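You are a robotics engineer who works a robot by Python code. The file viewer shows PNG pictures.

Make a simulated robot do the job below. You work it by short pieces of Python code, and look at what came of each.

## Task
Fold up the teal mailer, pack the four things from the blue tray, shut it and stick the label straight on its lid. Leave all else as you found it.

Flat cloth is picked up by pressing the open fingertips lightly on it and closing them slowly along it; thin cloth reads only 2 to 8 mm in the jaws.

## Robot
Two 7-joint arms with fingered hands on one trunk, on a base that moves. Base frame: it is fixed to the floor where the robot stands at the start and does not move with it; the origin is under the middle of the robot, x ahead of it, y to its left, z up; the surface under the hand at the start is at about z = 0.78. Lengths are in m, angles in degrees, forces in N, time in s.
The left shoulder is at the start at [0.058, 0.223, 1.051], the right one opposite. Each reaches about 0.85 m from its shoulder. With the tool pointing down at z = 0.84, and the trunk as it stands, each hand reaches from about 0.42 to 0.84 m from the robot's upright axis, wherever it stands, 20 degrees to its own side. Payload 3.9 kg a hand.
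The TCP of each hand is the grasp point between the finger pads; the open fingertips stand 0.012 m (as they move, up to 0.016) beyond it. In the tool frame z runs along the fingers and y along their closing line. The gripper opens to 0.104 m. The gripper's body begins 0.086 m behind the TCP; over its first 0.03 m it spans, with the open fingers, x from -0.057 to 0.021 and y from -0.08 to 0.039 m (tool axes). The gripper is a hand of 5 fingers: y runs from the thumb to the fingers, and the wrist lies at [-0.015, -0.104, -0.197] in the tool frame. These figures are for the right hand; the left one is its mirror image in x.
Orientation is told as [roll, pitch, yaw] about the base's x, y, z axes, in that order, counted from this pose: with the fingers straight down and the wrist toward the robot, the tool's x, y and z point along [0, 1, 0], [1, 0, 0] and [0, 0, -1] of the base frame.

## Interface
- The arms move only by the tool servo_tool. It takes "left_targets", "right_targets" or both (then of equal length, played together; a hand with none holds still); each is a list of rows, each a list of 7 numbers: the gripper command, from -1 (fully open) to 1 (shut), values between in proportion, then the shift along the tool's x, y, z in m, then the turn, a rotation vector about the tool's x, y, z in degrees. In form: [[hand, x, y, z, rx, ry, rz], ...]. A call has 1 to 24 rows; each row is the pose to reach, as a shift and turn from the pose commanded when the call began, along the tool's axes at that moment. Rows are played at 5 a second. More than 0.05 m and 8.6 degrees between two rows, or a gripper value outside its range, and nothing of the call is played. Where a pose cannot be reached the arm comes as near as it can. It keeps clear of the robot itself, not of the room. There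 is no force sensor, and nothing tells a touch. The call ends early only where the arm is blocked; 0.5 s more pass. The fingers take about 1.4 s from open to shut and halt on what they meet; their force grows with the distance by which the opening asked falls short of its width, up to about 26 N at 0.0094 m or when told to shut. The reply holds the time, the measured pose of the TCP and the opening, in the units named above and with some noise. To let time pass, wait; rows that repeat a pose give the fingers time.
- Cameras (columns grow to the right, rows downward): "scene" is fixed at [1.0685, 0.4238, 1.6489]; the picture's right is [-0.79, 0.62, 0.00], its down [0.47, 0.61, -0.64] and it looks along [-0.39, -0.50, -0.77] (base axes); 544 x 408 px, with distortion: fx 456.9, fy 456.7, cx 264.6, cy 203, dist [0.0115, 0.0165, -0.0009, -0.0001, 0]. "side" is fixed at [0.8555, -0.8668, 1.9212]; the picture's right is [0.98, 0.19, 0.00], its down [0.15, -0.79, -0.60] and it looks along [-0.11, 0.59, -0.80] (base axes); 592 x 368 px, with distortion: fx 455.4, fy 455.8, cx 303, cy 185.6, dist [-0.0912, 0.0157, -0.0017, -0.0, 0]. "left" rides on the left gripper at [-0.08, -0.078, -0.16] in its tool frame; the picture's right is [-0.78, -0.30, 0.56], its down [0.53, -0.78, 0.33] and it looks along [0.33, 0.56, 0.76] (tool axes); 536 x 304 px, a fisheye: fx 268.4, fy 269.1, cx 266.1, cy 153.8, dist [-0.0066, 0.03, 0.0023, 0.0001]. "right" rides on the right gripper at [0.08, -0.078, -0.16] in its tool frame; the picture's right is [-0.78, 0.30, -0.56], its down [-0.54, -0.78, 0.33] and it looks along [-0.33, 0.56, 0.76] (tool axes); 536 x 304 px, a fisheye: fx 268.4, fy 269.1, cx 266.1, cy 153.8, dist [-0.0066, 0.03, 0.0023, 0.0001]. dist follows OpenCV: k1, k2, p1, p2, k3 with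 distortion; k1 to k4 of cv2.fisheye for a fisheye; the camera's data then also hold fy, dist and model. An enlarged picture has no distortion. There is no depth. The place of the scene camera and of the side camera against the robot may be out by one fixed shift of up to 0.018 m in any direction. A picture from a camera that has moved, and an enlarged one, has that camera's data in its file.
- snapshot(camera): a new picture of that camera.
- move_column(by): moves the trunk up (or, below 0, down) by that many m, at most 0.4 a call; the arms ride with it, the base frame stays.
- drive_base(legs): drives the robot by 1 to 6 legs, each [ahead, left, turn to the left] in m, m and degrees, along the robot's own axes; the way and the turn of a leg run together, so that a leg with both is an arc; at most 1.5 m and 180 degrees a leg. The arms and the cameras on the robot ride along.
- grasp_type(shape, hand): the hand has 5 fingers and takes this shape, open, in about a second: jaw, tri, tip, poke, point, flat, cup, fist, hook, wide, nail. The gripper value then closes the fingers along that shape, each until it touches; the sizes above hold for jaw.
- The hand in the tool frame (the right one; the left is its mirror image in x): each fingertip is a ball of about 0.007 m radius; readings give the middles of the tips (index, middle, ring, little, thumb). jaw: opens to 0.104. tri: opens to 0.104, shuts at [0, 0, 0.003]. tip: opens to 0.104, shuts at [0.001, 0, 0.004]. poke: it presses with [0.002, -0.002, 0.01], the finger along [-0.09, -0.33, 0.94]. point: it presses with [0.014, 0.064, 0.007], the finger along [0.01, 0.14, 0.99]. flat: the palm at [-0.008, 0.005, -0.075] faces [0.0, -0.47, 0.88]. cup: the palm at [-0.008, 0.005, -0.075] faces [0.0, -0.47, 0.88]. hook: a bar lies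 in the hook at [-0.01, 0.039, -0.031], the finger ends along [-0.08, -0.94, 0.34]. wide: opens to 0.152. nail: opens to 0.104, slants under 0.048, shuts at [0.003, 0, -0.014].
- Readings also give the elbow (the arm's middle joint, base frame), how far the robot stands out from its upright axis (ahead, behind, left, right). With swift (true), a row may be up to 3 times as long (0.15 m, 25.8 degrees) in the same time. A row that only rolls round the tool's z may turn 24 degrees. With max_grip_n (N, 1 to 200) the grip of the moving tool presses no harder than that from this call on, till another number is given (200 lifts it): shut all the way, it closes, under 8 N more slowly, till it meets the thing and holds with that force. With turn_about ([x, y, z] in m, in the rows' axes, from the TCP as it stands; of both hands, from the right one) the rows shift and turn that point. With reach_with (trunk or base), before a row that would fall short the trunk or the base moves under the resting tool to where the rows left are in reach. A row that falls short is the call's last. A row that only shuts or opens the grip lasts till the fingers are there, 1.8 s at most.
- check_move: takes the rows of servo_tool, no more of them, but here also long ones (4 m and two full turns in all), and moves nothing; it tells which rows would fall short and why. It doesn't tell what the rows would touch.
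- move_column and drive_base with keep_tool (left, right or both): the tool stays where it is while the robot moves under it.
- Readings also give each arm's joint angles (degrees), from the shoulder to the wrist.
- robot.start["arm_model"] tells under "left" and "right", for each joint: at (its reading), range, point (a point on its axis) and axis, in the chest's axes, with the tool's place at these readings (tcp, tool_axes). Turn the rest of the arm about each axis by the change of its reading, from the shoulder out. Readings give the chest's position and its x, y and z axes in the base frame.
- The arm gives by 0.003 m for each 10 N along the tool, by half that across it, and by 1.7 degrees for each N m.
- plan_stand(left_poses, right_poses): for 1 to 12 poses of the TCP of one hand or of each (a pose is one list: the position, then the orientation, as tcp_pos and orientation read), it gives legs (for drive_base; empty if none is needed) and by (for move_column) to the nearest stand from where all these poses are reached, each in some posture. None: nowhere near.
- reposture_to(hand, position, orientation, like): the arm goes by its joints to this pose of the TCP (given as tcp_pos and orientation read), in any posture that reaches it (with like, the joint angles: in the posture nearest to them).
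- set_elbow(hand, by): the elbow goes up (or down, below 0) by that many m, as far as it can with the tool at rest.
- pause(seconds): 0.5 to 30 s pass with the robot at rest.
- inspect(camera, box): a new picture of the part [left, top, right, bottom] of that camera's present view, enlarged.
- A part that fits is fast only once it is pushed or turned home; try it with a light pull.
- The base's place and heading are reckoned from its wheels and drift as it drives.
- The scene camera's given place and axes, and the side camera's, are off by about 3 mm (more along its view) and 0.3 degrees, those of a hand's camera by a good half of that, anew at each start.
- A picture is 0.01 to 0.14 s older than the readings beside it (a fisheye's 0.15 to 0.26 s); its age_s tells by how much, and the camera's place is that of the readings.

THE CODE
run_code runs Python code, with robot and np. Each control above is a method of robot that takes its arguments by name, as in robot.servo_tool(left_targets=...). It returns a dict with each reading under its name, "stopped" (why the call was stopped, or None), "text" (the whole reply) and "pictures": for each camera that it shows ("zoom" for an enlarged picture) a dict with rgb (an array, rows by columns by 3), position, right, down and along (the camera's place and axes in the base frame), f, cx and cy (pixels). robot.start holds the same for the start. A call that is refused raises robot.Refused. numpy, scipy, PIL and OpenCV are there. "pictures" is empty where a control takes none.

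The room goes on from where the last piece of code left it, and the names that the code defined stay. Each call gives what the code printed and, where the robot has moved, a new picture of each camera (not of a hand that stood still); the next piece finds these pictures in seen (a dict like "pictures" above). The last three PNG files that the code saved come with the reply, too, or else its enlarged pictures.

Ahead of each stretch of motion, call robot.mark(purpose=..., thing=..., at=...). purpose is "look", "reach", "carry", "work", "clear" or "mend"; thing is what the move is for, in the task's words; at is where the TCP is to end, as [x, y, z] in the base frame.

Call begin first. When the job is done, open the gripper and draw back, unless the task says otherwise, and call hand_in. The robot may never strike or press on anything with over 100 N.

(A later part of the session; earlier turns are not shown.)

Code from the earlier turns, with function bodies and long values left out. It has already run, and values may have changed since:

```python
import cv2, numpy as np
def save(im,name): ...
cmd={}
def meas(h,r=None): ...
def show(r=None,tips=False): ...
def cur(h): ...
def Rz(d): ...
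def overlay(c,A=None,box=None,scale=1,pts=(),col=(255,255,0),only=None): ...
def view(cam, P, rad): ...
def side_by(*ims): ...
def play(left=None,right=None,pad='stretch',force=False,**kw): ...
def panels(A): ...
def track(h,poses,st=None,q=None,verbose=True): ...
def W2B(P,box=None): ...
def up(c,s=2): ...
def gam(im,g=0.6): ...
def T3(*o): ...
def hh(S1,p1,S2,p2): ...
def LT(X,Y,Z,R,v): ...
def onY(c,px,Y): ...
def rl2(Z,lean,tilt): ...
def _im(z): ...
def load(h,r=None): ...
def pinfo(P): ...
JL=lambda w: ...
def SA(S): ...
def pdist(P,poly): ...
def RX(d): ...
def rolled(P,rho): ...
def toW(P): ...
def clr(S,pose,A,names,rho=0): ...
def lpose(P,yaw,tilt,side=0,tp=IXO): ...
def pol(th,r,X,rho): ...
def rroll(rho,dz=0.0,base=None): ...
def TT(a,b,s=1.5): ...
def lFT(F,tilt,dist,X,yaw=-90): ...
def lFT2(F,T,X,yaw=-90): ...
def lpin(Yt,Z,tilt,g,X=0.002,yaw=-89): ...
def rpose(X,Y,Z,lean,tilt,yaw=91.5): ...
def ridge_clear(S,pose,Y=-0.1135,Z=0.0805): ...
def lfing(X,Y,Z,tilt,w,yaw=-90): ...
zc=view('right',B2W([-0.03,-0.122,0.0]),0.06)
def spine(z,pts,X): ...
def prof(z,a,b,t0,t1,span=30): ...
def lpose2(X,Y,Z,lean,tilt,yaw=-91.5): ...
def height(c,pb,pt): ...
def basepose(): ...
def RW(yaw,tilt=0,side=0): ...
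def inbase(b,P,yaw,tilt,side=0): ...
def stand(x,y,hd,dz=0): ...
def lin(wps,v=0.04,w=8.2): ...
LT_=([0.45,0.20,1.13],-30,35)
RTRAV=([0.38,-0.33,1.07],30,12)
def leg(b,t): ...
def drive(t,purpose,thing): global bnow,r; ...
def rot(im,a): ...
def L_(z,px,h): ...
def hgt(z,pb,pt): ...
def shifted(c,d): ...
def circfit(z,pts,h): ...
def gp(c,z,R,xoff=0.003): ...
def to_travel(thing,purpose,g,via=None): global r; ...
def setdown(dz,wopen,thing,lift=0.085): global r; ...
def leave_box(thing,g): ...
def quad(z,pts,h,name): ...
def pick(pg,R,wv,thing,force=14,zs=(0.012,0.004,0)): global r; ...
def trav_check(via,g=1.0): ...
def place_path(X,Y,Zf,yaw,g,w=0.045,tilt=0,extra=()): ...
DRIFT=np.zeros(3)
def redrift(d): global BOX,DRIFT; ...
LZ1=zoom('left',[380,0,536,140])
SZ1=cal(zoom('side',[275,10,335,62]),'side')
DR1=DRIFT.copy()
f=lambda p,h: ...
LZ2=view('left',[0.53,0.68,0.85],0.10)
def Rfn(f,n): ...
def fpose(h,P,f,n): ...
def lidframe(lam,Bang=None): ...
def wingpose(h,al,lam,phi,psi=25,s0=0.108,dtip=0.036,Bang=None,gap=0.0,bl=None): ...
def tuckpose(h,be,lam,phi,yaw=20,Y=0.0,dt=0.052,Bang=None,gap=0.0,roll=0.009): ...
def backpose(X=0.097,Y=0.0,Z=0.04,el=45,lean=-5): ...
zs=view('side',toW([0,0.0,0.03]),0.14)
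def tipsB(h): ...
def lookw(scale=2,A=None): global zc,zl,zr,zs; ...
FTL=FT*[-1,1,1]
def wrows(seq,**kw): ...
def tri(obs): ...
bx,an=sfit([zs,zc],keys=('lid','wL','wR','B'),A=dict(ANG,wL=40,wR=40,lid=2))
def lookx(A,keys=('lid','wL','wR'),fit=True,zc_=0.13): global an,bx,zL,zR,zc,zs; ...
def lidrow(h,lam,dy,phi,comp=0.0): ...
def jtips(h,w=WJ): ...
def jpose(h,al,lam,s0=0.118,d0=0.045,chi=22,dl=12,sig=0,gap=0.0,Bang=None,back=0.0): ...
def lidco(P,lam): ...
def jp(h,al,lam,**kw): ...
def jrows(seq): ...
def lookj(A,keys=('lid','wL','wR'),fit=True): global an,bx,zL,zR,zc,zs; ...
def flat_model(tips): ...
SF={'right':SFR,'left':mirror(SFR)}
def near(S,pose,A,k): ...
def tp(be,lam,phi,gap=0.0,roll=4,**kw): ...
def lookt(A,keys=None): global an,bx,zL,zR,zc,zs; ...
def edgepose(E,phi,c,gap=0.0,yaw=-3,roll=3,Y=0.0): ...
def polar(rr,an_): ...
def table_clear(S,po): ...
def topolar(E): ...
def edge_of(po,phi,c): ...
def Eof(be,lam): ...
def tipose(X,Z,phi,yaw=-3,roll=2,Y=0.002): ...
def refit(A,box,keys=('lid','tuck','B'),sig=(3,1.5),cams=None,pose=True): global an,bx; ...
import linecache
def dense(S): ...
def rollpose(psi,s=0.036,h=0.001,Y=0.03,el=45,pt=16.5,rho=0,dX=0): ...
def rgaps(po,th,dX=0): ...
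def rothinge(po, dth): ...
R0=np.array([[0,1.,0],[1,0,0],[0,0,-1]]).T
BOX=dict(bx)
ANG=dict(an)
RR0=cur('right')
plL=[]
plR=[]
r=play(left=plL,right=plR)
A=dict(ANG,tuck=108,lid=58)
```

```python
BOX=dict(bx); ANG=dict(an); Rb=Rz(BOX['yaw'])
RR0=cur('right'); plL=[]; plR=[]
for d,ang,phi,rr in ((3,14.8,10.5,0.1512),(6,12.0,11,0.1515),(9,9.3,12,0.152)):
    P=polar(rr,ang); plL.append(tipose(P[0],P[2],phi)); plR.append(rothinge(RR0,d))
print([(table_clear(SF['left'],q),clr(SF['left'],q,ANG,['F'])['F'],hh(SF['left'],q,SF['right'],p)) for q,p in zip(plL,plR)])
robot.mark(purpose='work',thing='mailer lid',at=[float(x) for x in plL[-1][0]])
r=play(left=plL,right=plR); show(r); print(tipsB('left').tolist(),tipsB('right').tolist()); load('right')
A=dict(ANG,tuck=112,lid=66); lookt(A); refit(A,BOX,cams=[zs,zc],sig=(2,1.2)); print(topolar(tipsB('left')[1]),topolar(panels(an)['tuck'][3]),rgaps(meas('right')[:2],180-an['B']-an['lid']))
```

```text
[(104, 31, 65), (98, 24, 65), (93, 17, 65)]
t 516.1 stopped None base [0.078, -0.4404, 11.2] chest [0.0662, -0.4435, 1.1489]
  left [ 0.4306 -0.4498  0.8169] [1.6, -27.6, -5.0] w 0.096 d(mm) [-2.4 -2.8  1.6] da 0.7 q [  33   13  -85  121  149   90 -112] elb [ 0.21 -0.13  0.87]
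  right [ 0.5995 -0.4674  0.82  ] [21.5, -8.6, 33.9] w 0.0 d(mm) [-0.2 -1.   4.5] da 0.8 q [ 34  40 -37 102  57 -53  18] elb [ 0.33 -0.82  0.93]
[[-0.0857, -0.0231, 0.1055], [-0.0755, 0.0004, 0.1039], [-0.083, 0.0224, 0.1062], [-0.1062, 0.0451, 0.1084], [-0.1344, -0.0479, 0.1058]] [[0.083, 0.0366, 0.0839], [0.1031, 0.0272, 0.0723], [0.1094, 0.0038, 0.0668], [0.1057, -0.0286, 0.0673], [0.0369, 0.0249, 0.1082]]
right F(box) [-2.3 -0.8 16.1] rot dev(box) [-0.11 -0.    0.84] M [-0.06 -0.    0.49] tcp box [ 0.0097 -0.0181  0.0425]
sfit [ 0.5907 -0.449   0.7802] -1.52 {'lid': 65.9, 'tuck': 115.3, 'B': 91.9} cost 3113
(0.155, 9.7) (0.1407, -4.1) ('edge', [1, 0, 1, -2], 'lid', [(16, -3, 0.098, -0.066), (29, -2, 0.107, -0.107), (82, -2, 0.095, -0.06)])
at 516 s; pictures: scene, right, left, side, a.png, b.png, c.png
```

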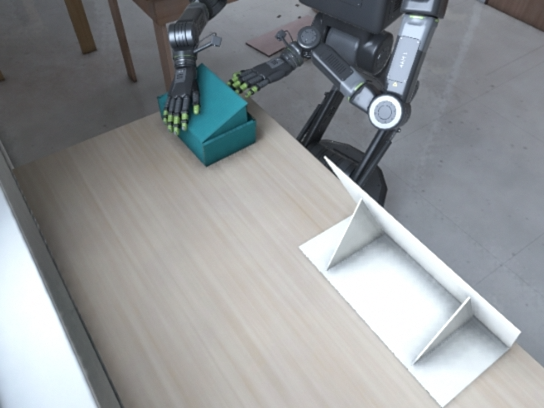

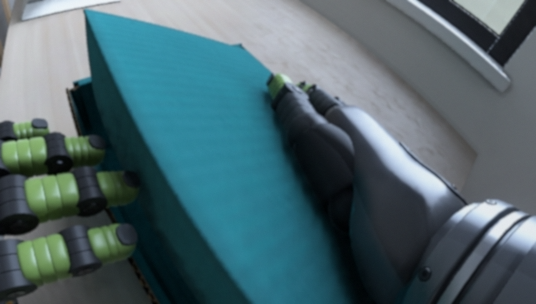

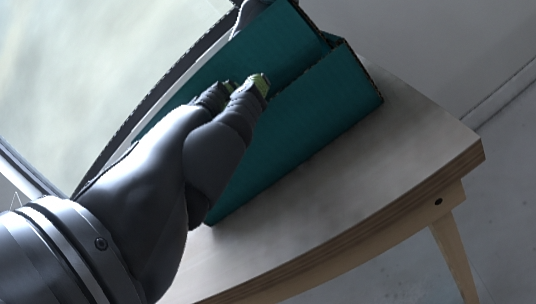

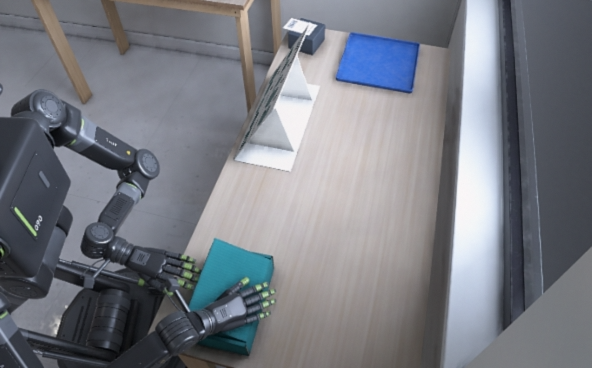

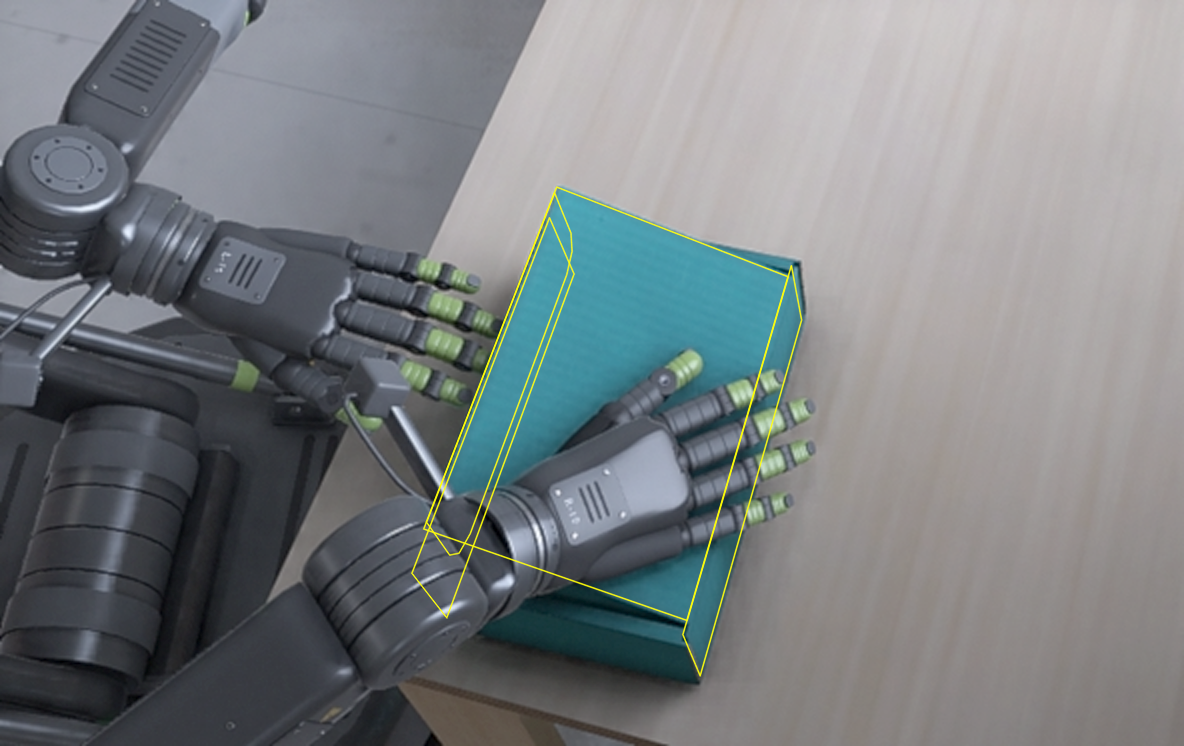

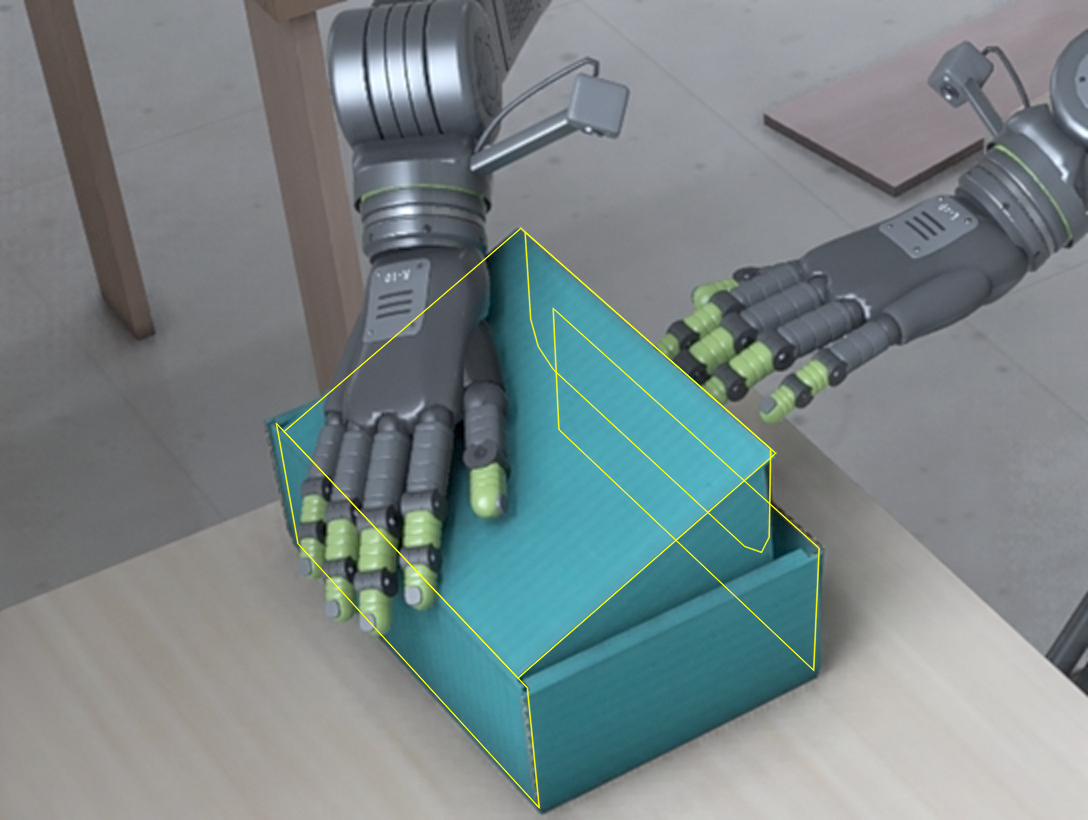

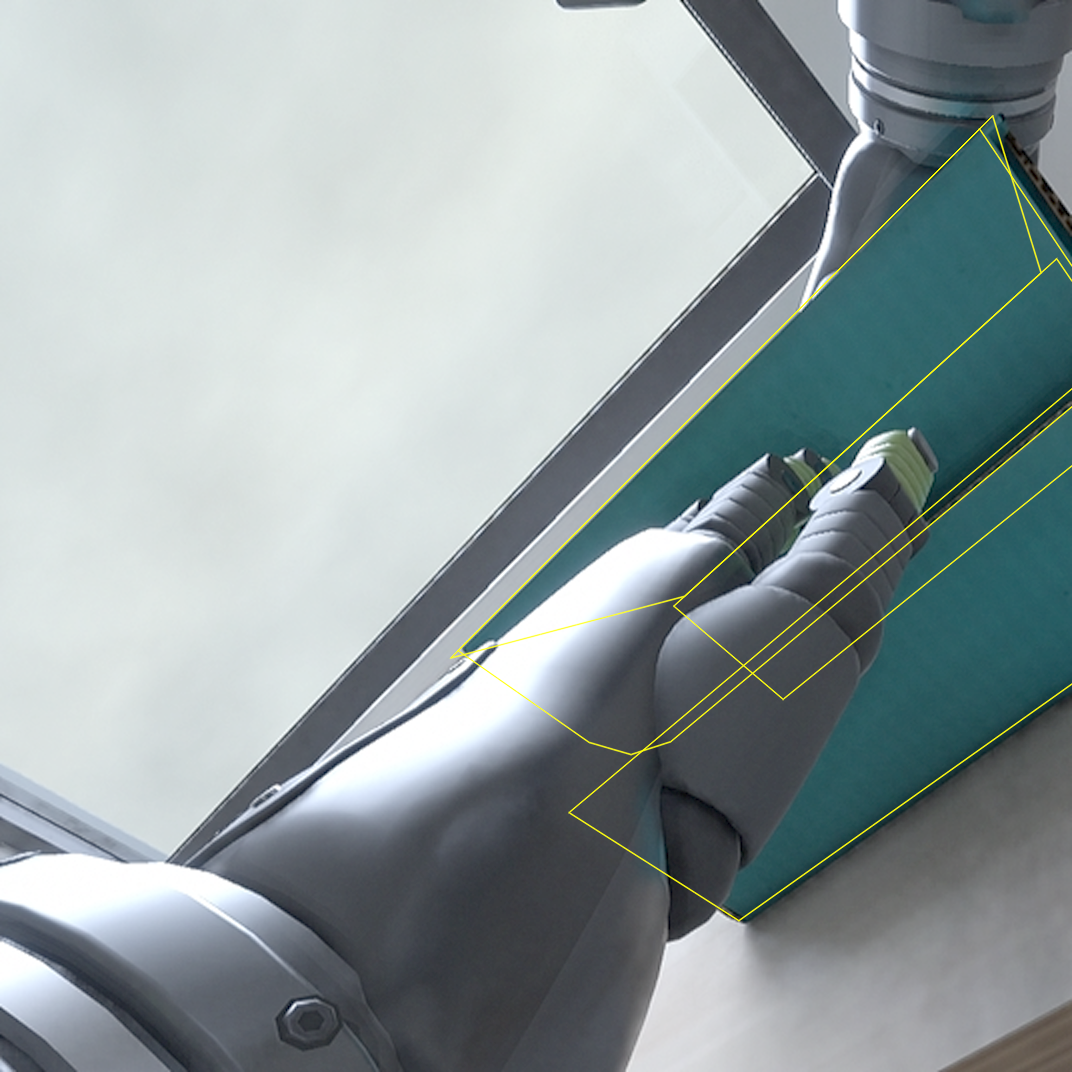

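```python
BOX=dict(bx); ANG=dict(an); Rb=Rz(BOX['yaw'])
RR0=cur('right'); plL=[]; plR=[]
for d,X,Z,phi,Y in ((2.5,-0.075,0.098,12,0.002),(5,-0.081,0.097,12,0.002),(7.5,-0.092,0.098,11,0.004),(10,-0.107,0.102,9,0.012),(13,-0.122,0.108,7,0.028),(16,-0.132,0.116,5,0.05)):
    plL.append(tipose(X,Z,phi,Y=Y)); plR.append(rothinge(RR0,d))
print([(table_clear(SF['left'],q),clr(SF['left'],q,ANG,['F'])['F'],hh(SF['left'],q,SF['right'],p)) for q,p in zip(plL,plR)])
track('left',plL[-1:])
robot.mark(purpose='work',thing='mailer lid',at=[float(x) for x in plR[-1][0]])
r=play(left=plL,right=plR); show(r); print(tipsB('left').tolist(),tipsB('right').tolist()); load('right')
A=dict(ANG,tuck=95,lid=82); lookt(A); refit(A,BOX,keys=('lid','B'),cams=[zs,zc],sig=(2,1.2)); print(rgaps(meas('right')[:2],180-an['B']-an['lid']))
```

```text
[(88, 13, 65), (87, 10, 68), (88, 13, 68), (89, 24, 63), (94, 39, 64), (102, 52, 74)]
  e 0.000 0.0 [  29.   25.  -93.  131.  135.   88. -106.] elb [ 0.17 -0.07  0.87] wr [ 0.19 -0.37  0.92] card 0.267
t 518.6 stopped None base [0.078, -0.4404, 11.2] chest [0.0662, -0.4431, 1.1489]
  left [ 0.3845 -0.3995  0.82  ] [2.3, -34.1, -5.1] w 0.096 d(mm) [ 0.6 -1.6  1. ] da 1.0 q [  29   24  -92  130  135   90 -107] elb [ 0.17 -0.08  0.87]
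  right [ 0.6124 -0.4656  0.8013] [11.7, -21.5, 36.8] w 0.0 d(mm) [-0.8  1.2  2.8] da 1.1 q [ 26  39 -37 104  44 -38  14] elb [ 0.3  -0.82  0.92]
[[-0.1414, 0.0261, 0.1166], [-0.1292, 0.0492, 0.118], [-0.139, 0.0716, 0.1177], [-0.1623, 0.0943, 0.1173], [-0.1898, 0.0012, 0.1112]] [[0.0816, 0.0389, 0.0885], [0.1036, 0.0296, 0.0782], [0.1112, 0.0062, 0.0747], [0.1077, -0.0262, 0.0741], [0.0295, 0.0283, 0.0954]]
right F(box) [-4.6 10.7 11.8] rot dev(box) [-0.25  0.01  1.12] M [-0.14  0.01  0.66] tcp box [ 0.0222 -0.016   0.0238]
sfit [ 0.5907 -0.4494  0.7802] -1.79 {'lid': 82.9, 'B': 91.7} cost 3186
('edge', [-1, -1, -1, -3], 'lid', [(16, -3, 0.097, -0.064), (82, -3, 0.094, -0.058), (29, -2, 0.106, -0.106)])
at 519 s; pictures: scene, right, left, side, a.png, b.png, c.png
```

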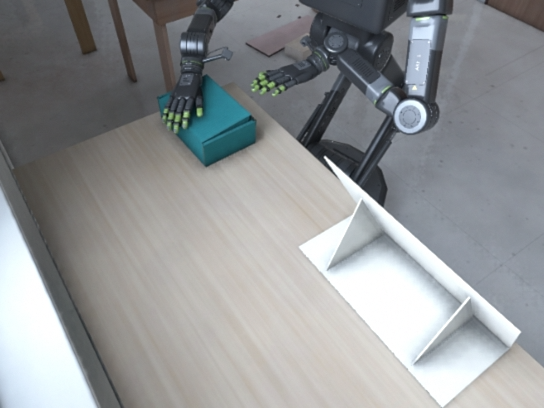

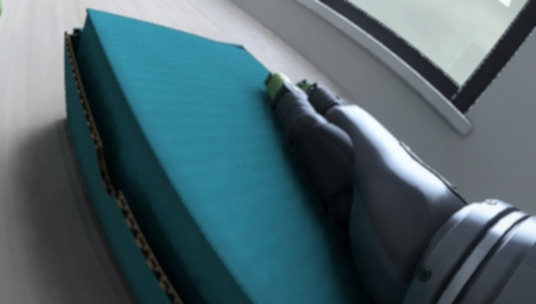

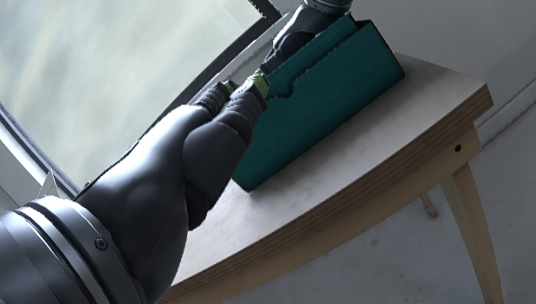

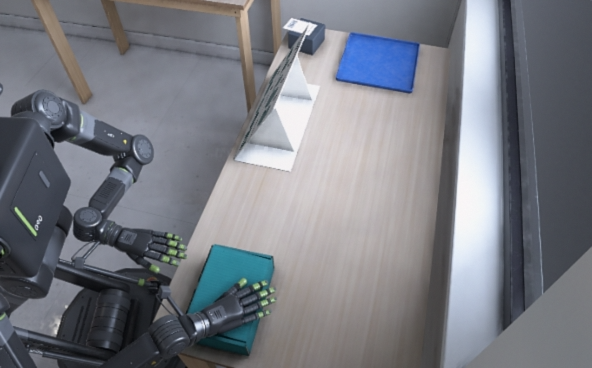

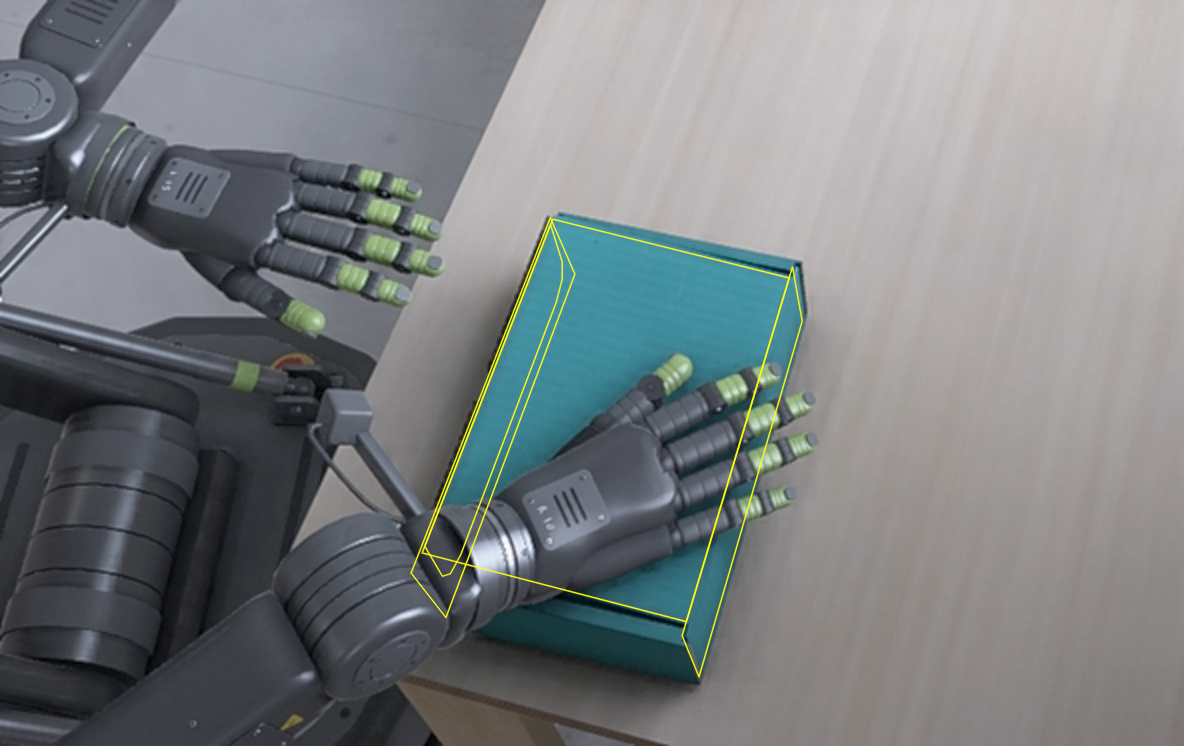

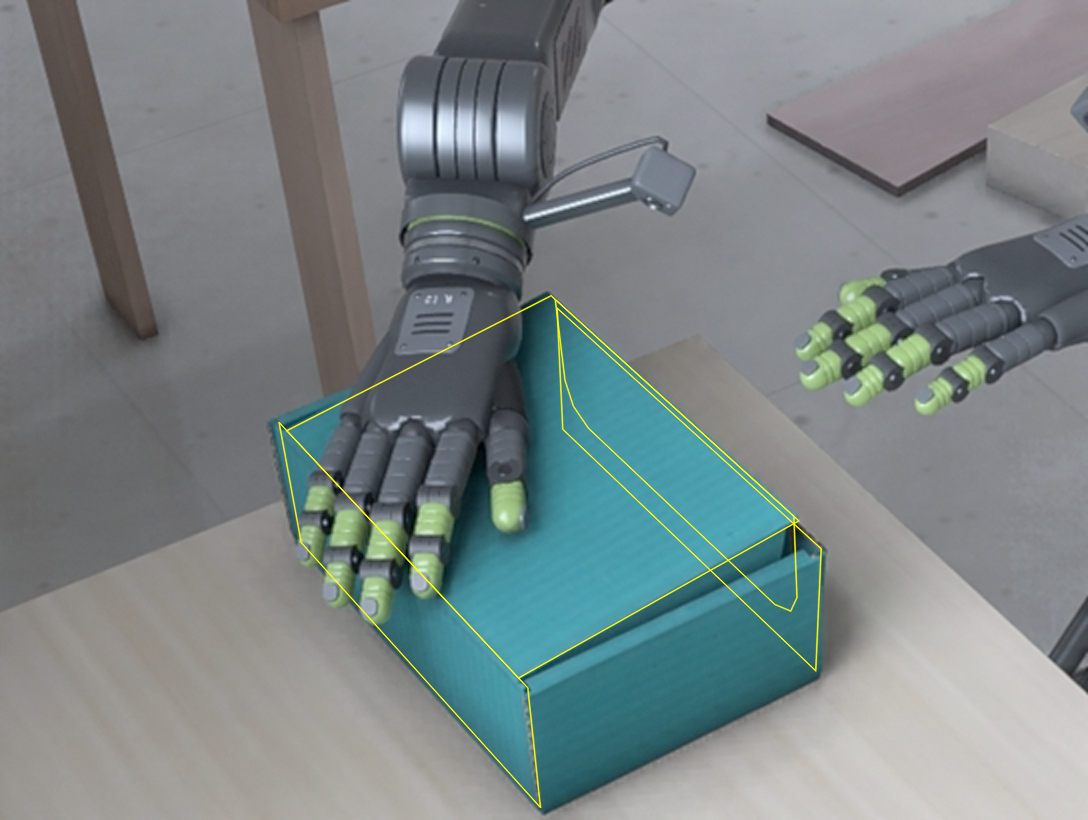

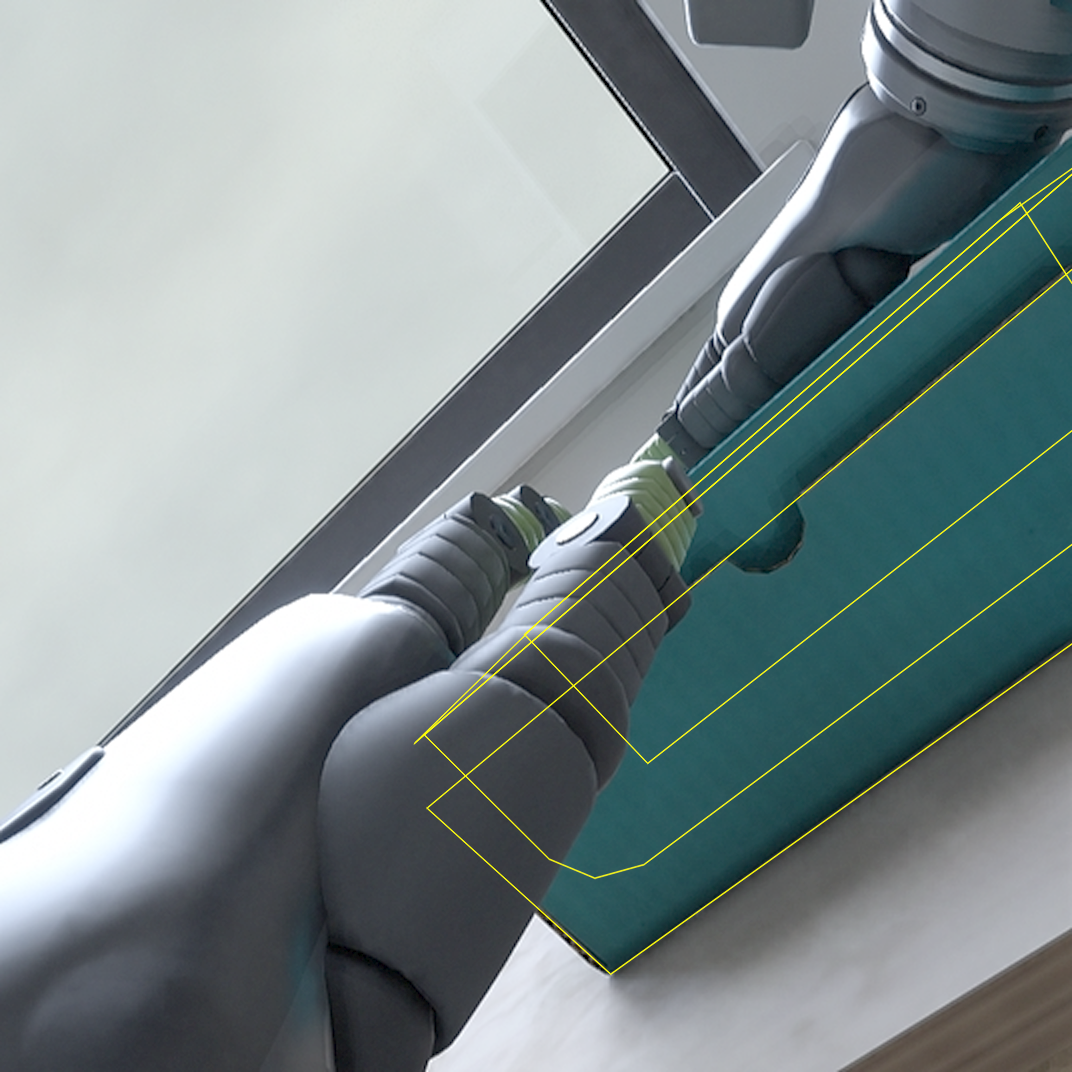

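```python
BOX=dict(bx); ANG=dict(an); Rb=Rz(BOX['yaw'])
RR0=cur('right'); plR=[rothinge(RR0,d) for d in (2.5,5,6.8)]
robot.mark(purpose='work',thing='mailer lid',at=[float(x) for x in plR[-1][0]])
r=play(right=plR); show(r); print(tipsB('right').tolist()); load('right')
A=dict(ANG,tuck=91,lid=88); lookt(A); refit(A,BOX,keys=('lid','B'),cams=[zs,zc],sig=(2,1.2)); print(rgaps(meas('right')[:2],180-an['B']-an['lid']))
z=view('left',toW([-0.08,-0.02,0.075]),0.10); z2=view('right',toW([-0.07,0.06,0.075]),0.06); save(gam(side_by(z['rgb'],z2['rgb']),0.6),'c.png')
```

```text
t 519.8 stopped None base [0.078, -0.4404, 11.2] chest [0.0656, -0.4432, 1.149]
  left [ 0.385  -0.4012  0.8198] [2.3, -34.1, -5.1] w 0.096 d(mm) [ 1.1 -3.3  0.8] da 1.0 q [  29   24  -92  130  135   90 -107] elb [ 0.17 -0.08  0.87]
  right [ 0.6201 -0.4658  0.797 ] [6.7, -26.5, 39.0] w 0.0 d(mm) [-0.3  1.2  4.5] da 1.4 q [ 24  38 -36 104  38 -33  12] elb [ 0.29 -0.82  0.9 ]
[[0.0818, 0.0389, 0.0851], [0.104, 0.031, 0.0828], [0.1122, 0.0077, 0.0804], [0.109, -0.0248, 0.0796], [0.0281, 0.0286, 0.0904]]
right F(box) [ 1.3 12.6 19.3] rot dev(box) [-0.71  0.05  1.23] M [-0.42  0.03  0.72] tcp box [ 0.0299 -0.0155  0.0195]
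sfit [ 0.5909 -0.4492  0.7802] -2.06 {'lid': 88.0, 'B': 104.1} cost 3283
('edge', [1, 0, 1, -1], 'lid', [(20, 8, 0.027, -0.066), (40, 10, 0.017, 0.01), (49, 10, 0.017, -0.019)])
at 520 s; pictures: scene, right, side, a.png, b.png, c.png
```

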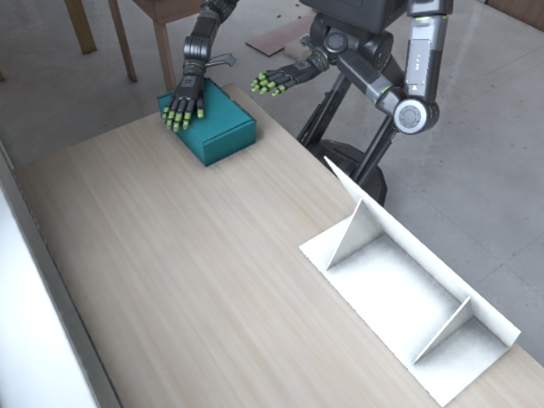

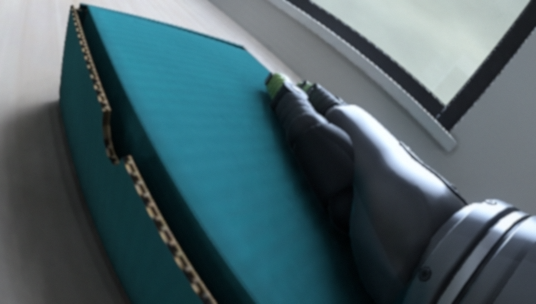

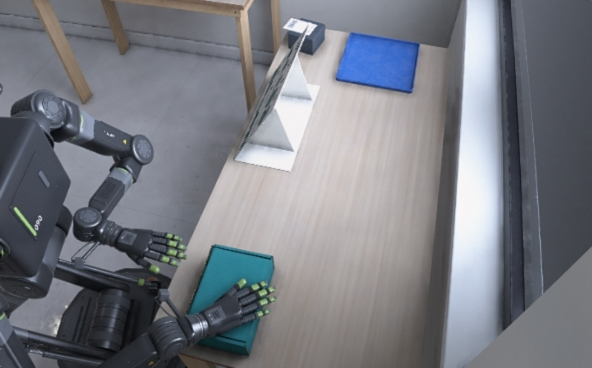

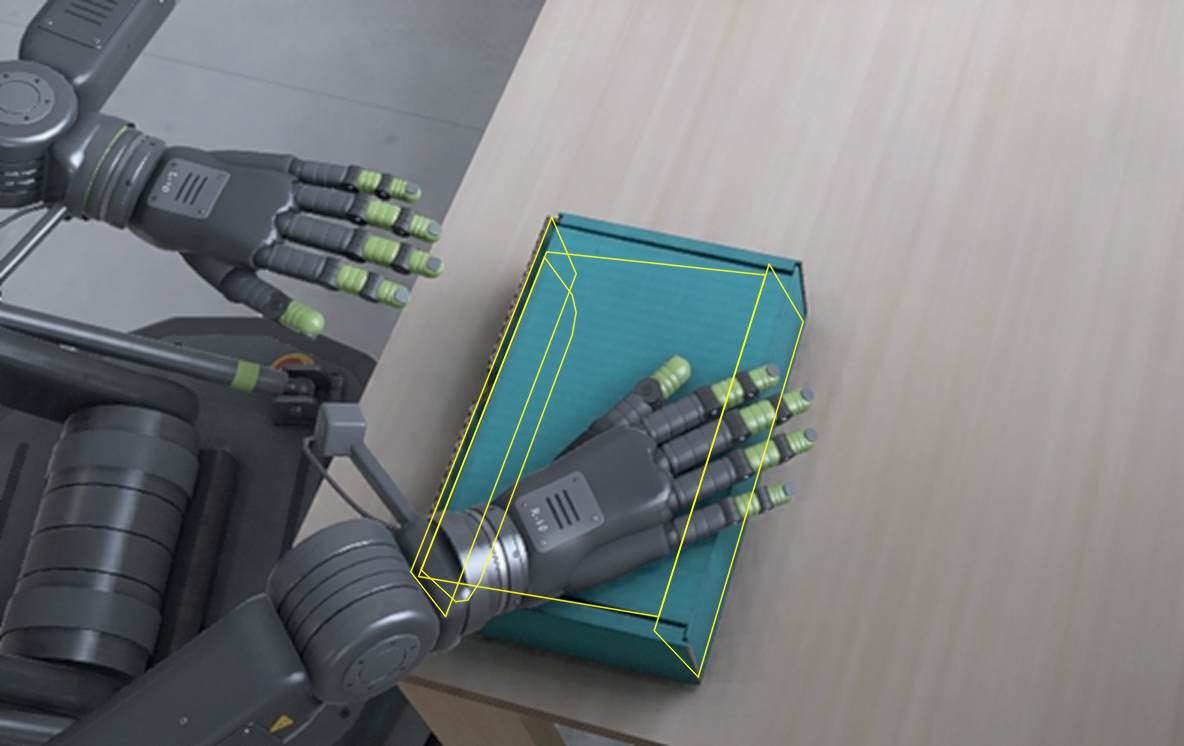

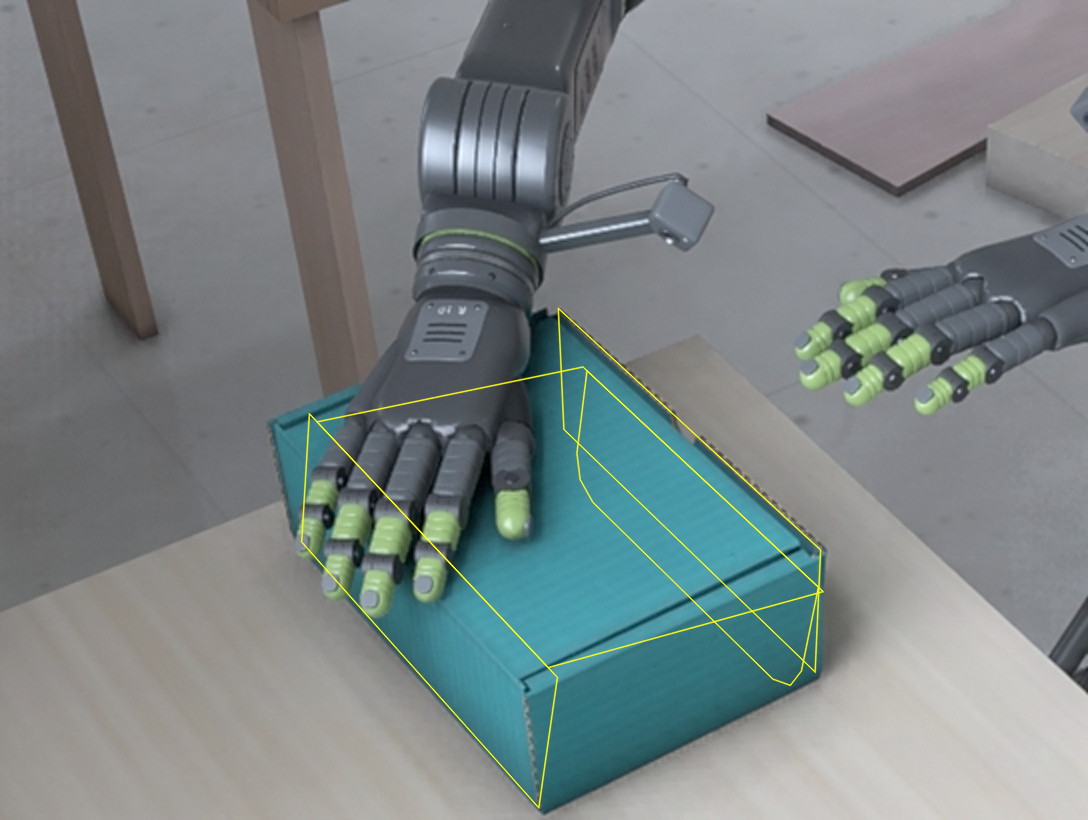

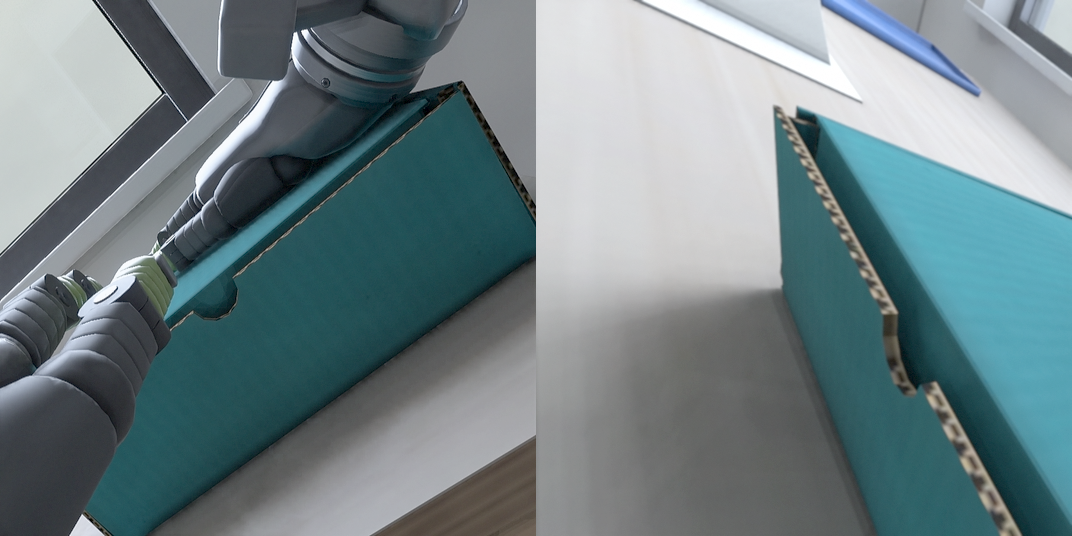

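```python
ANG.update(lid=88.5,B=91.5,tuck=90); BOX['p']=bx['p'].copy(); BOX['yaw']=-1.85; Rb=Rz(BOX['yaw'])
print(RTRAV,LT_)
p,R,g=cur('right')
plR=[(p+[0,0,0.008],R,-1.0),(p+[-0.003,-0.002,0.022],R,-1.0),(p+[-0.012,-0.008,0.045],R,-1.0)]
robot.mark(purpose='clear',thing='mailer lid',at=[float(x) for x in plR[-1][0]])
r=play(right=plR); show(r)
zs=view('side',toW([0,0,0.06]),0.17); zc=view('scene',toW([0,0,0.06]),0.15); zL=view('left',toW([-0.08,-0.02,0.075]),0.10); zR=view('right',toW([-0.05,0.04,0.075]),0.09)
on=('lid','F','B')
save(gam(overlay(zs,A=ANG,box=BOX,scale=2,only=on),0.75),'a.png'); save(gam(up(zc,2),0.75),'b.png'); save(gam(side_by(zL['rgb'],zR['rgb']),0.6),'c.png')
```

```text
([0.38, -0.33, 1.07], 30, 12) ([0.45, 0.2, 1.13], -30, 35)
t 521.4 stopped None base [0.078, -0.4404, 11.2] chest [0.0663, -0.4433, 1.1489]
  left [ 0.3855 -0.4012  0.8197] [2.3, -34.1, -5.1] w 0.096 d(mm) [ 1.6 -3.3  0.7] da 1.0 q [  29   24  -92  130  135   90 -107] elb [ 0.17 -0.08  0.87]
  right [ 0.6085 -0.4727  0.8371] [7.1, -27.1, 38.8] w 0.0 d(mm) [ 0.1  2.3 -0.4] da 1.2 q [ 24  41 -33 111  38 -38  16] elb [ 0.29 -0.84  0.92]
at 521 s; pictures: scene, right, side, a.png, b.png, c.png
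```

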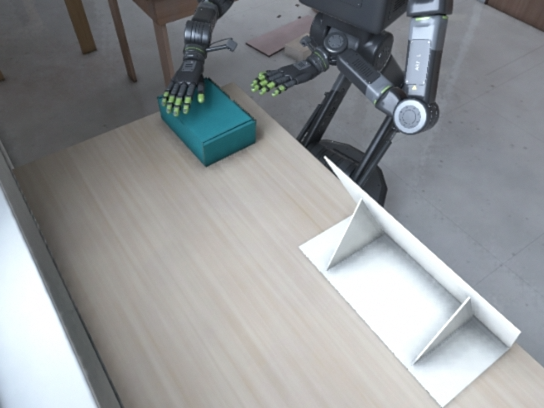

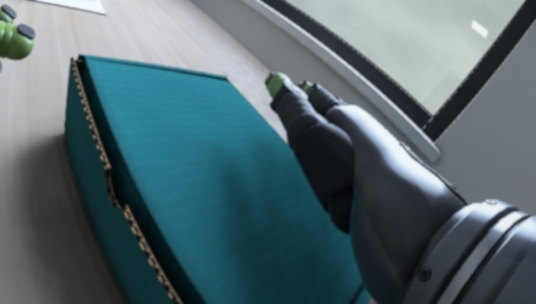

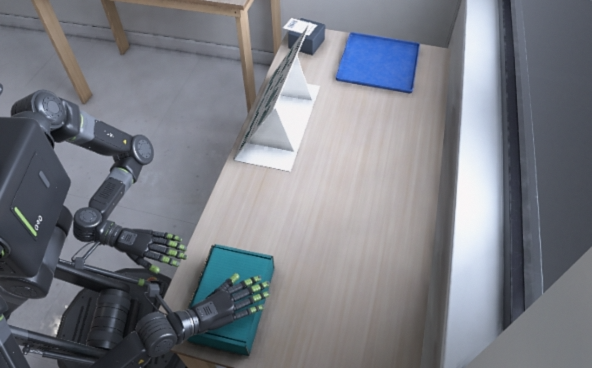

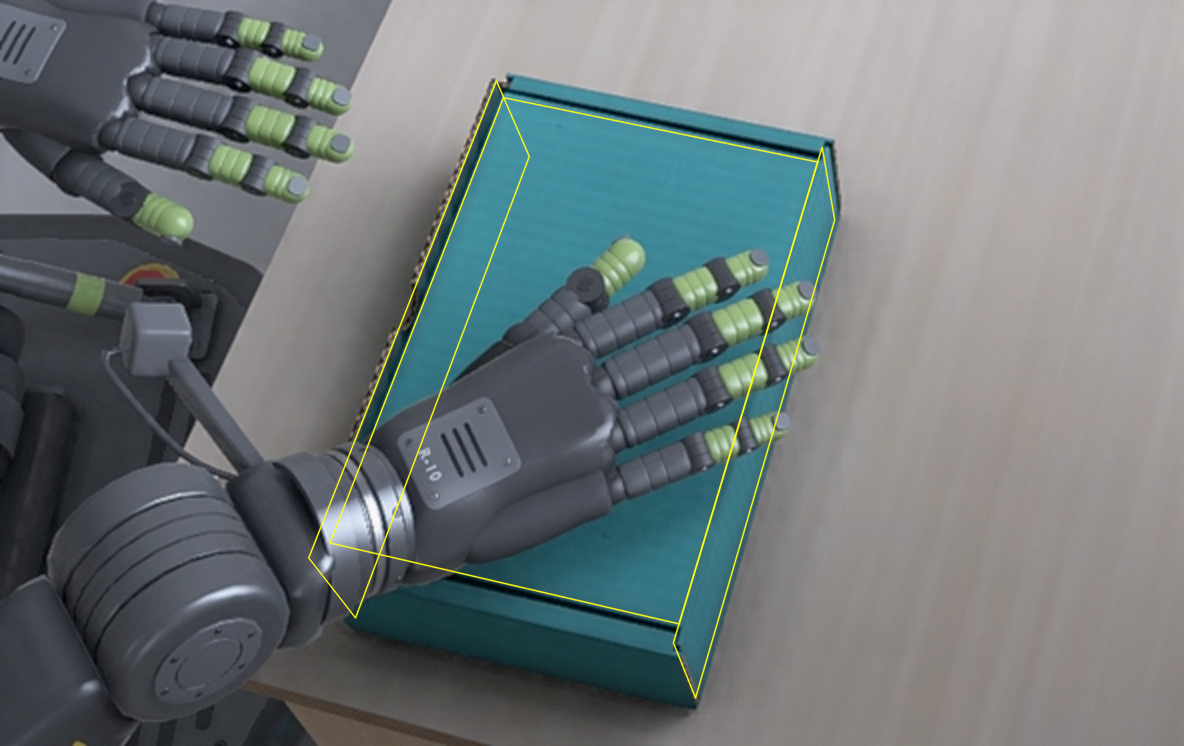

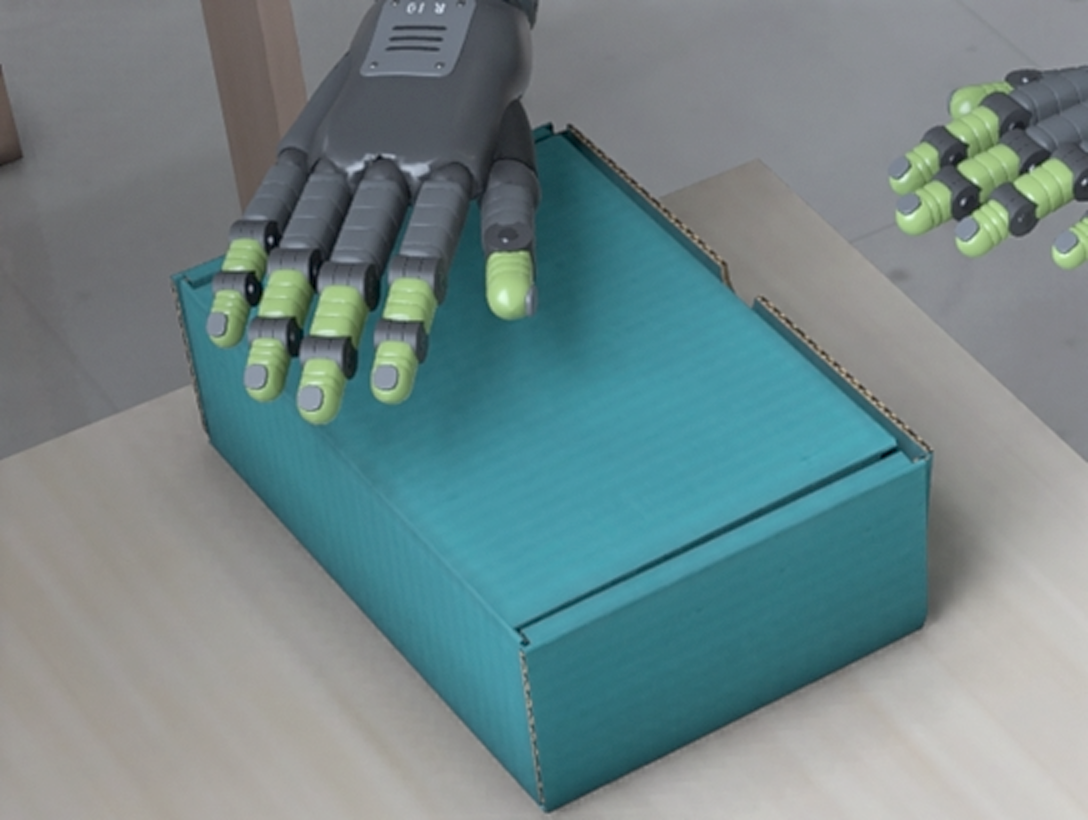

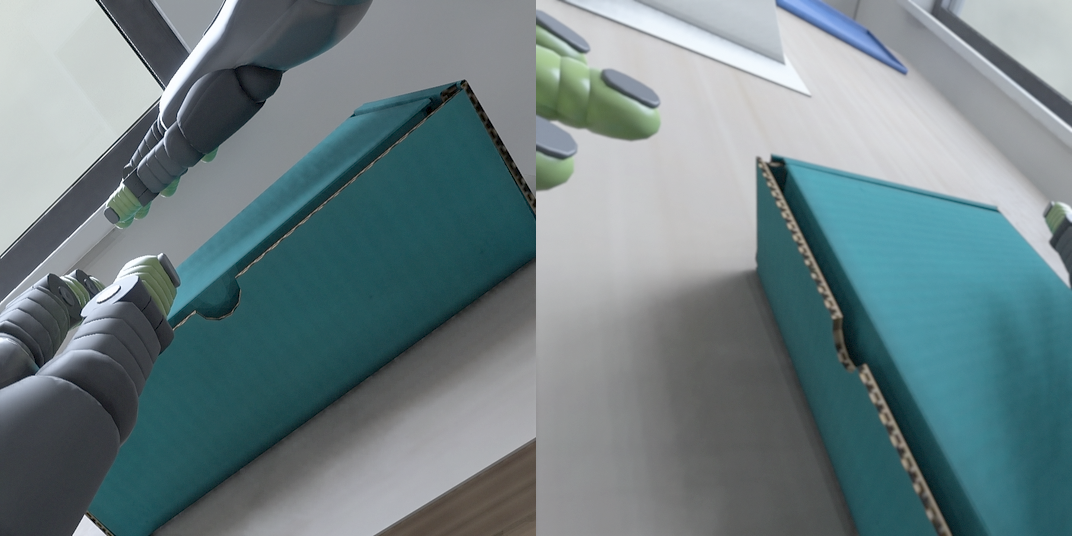

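```python
c1=[(259,412),(436,606),(935,36)]; c2=[(323,566),(451,788),(931,339)]
for a,b in zip(c1,c2):
    print(tri([(LZ1,np.array(a)/2),(LZ2,np.array(b)/2)]))
print(LZ1['position'],LZ2['position'],SZ1['position'],DR1,DRIFT)
save(up(LZ1,2),'a.png'); save(up(LZ2,2),'b.png'); save(up(SZ1,2),'c.png')
```

```text
[0.5736 0.613  0.8411]
[0.5947 0.692  0.844 ]
[0.4538 0.6411 0.8376]
[0.7211 0.7991 1.0527] [0.6817 0.7785 1.1046] [ 0.8631 -0.879   1.9212] [ 0.0064 -0.002   0.    ] [0.0049 0.0056 0.    ]
at 521 s; pictures: a.png, b.png, c.png
```

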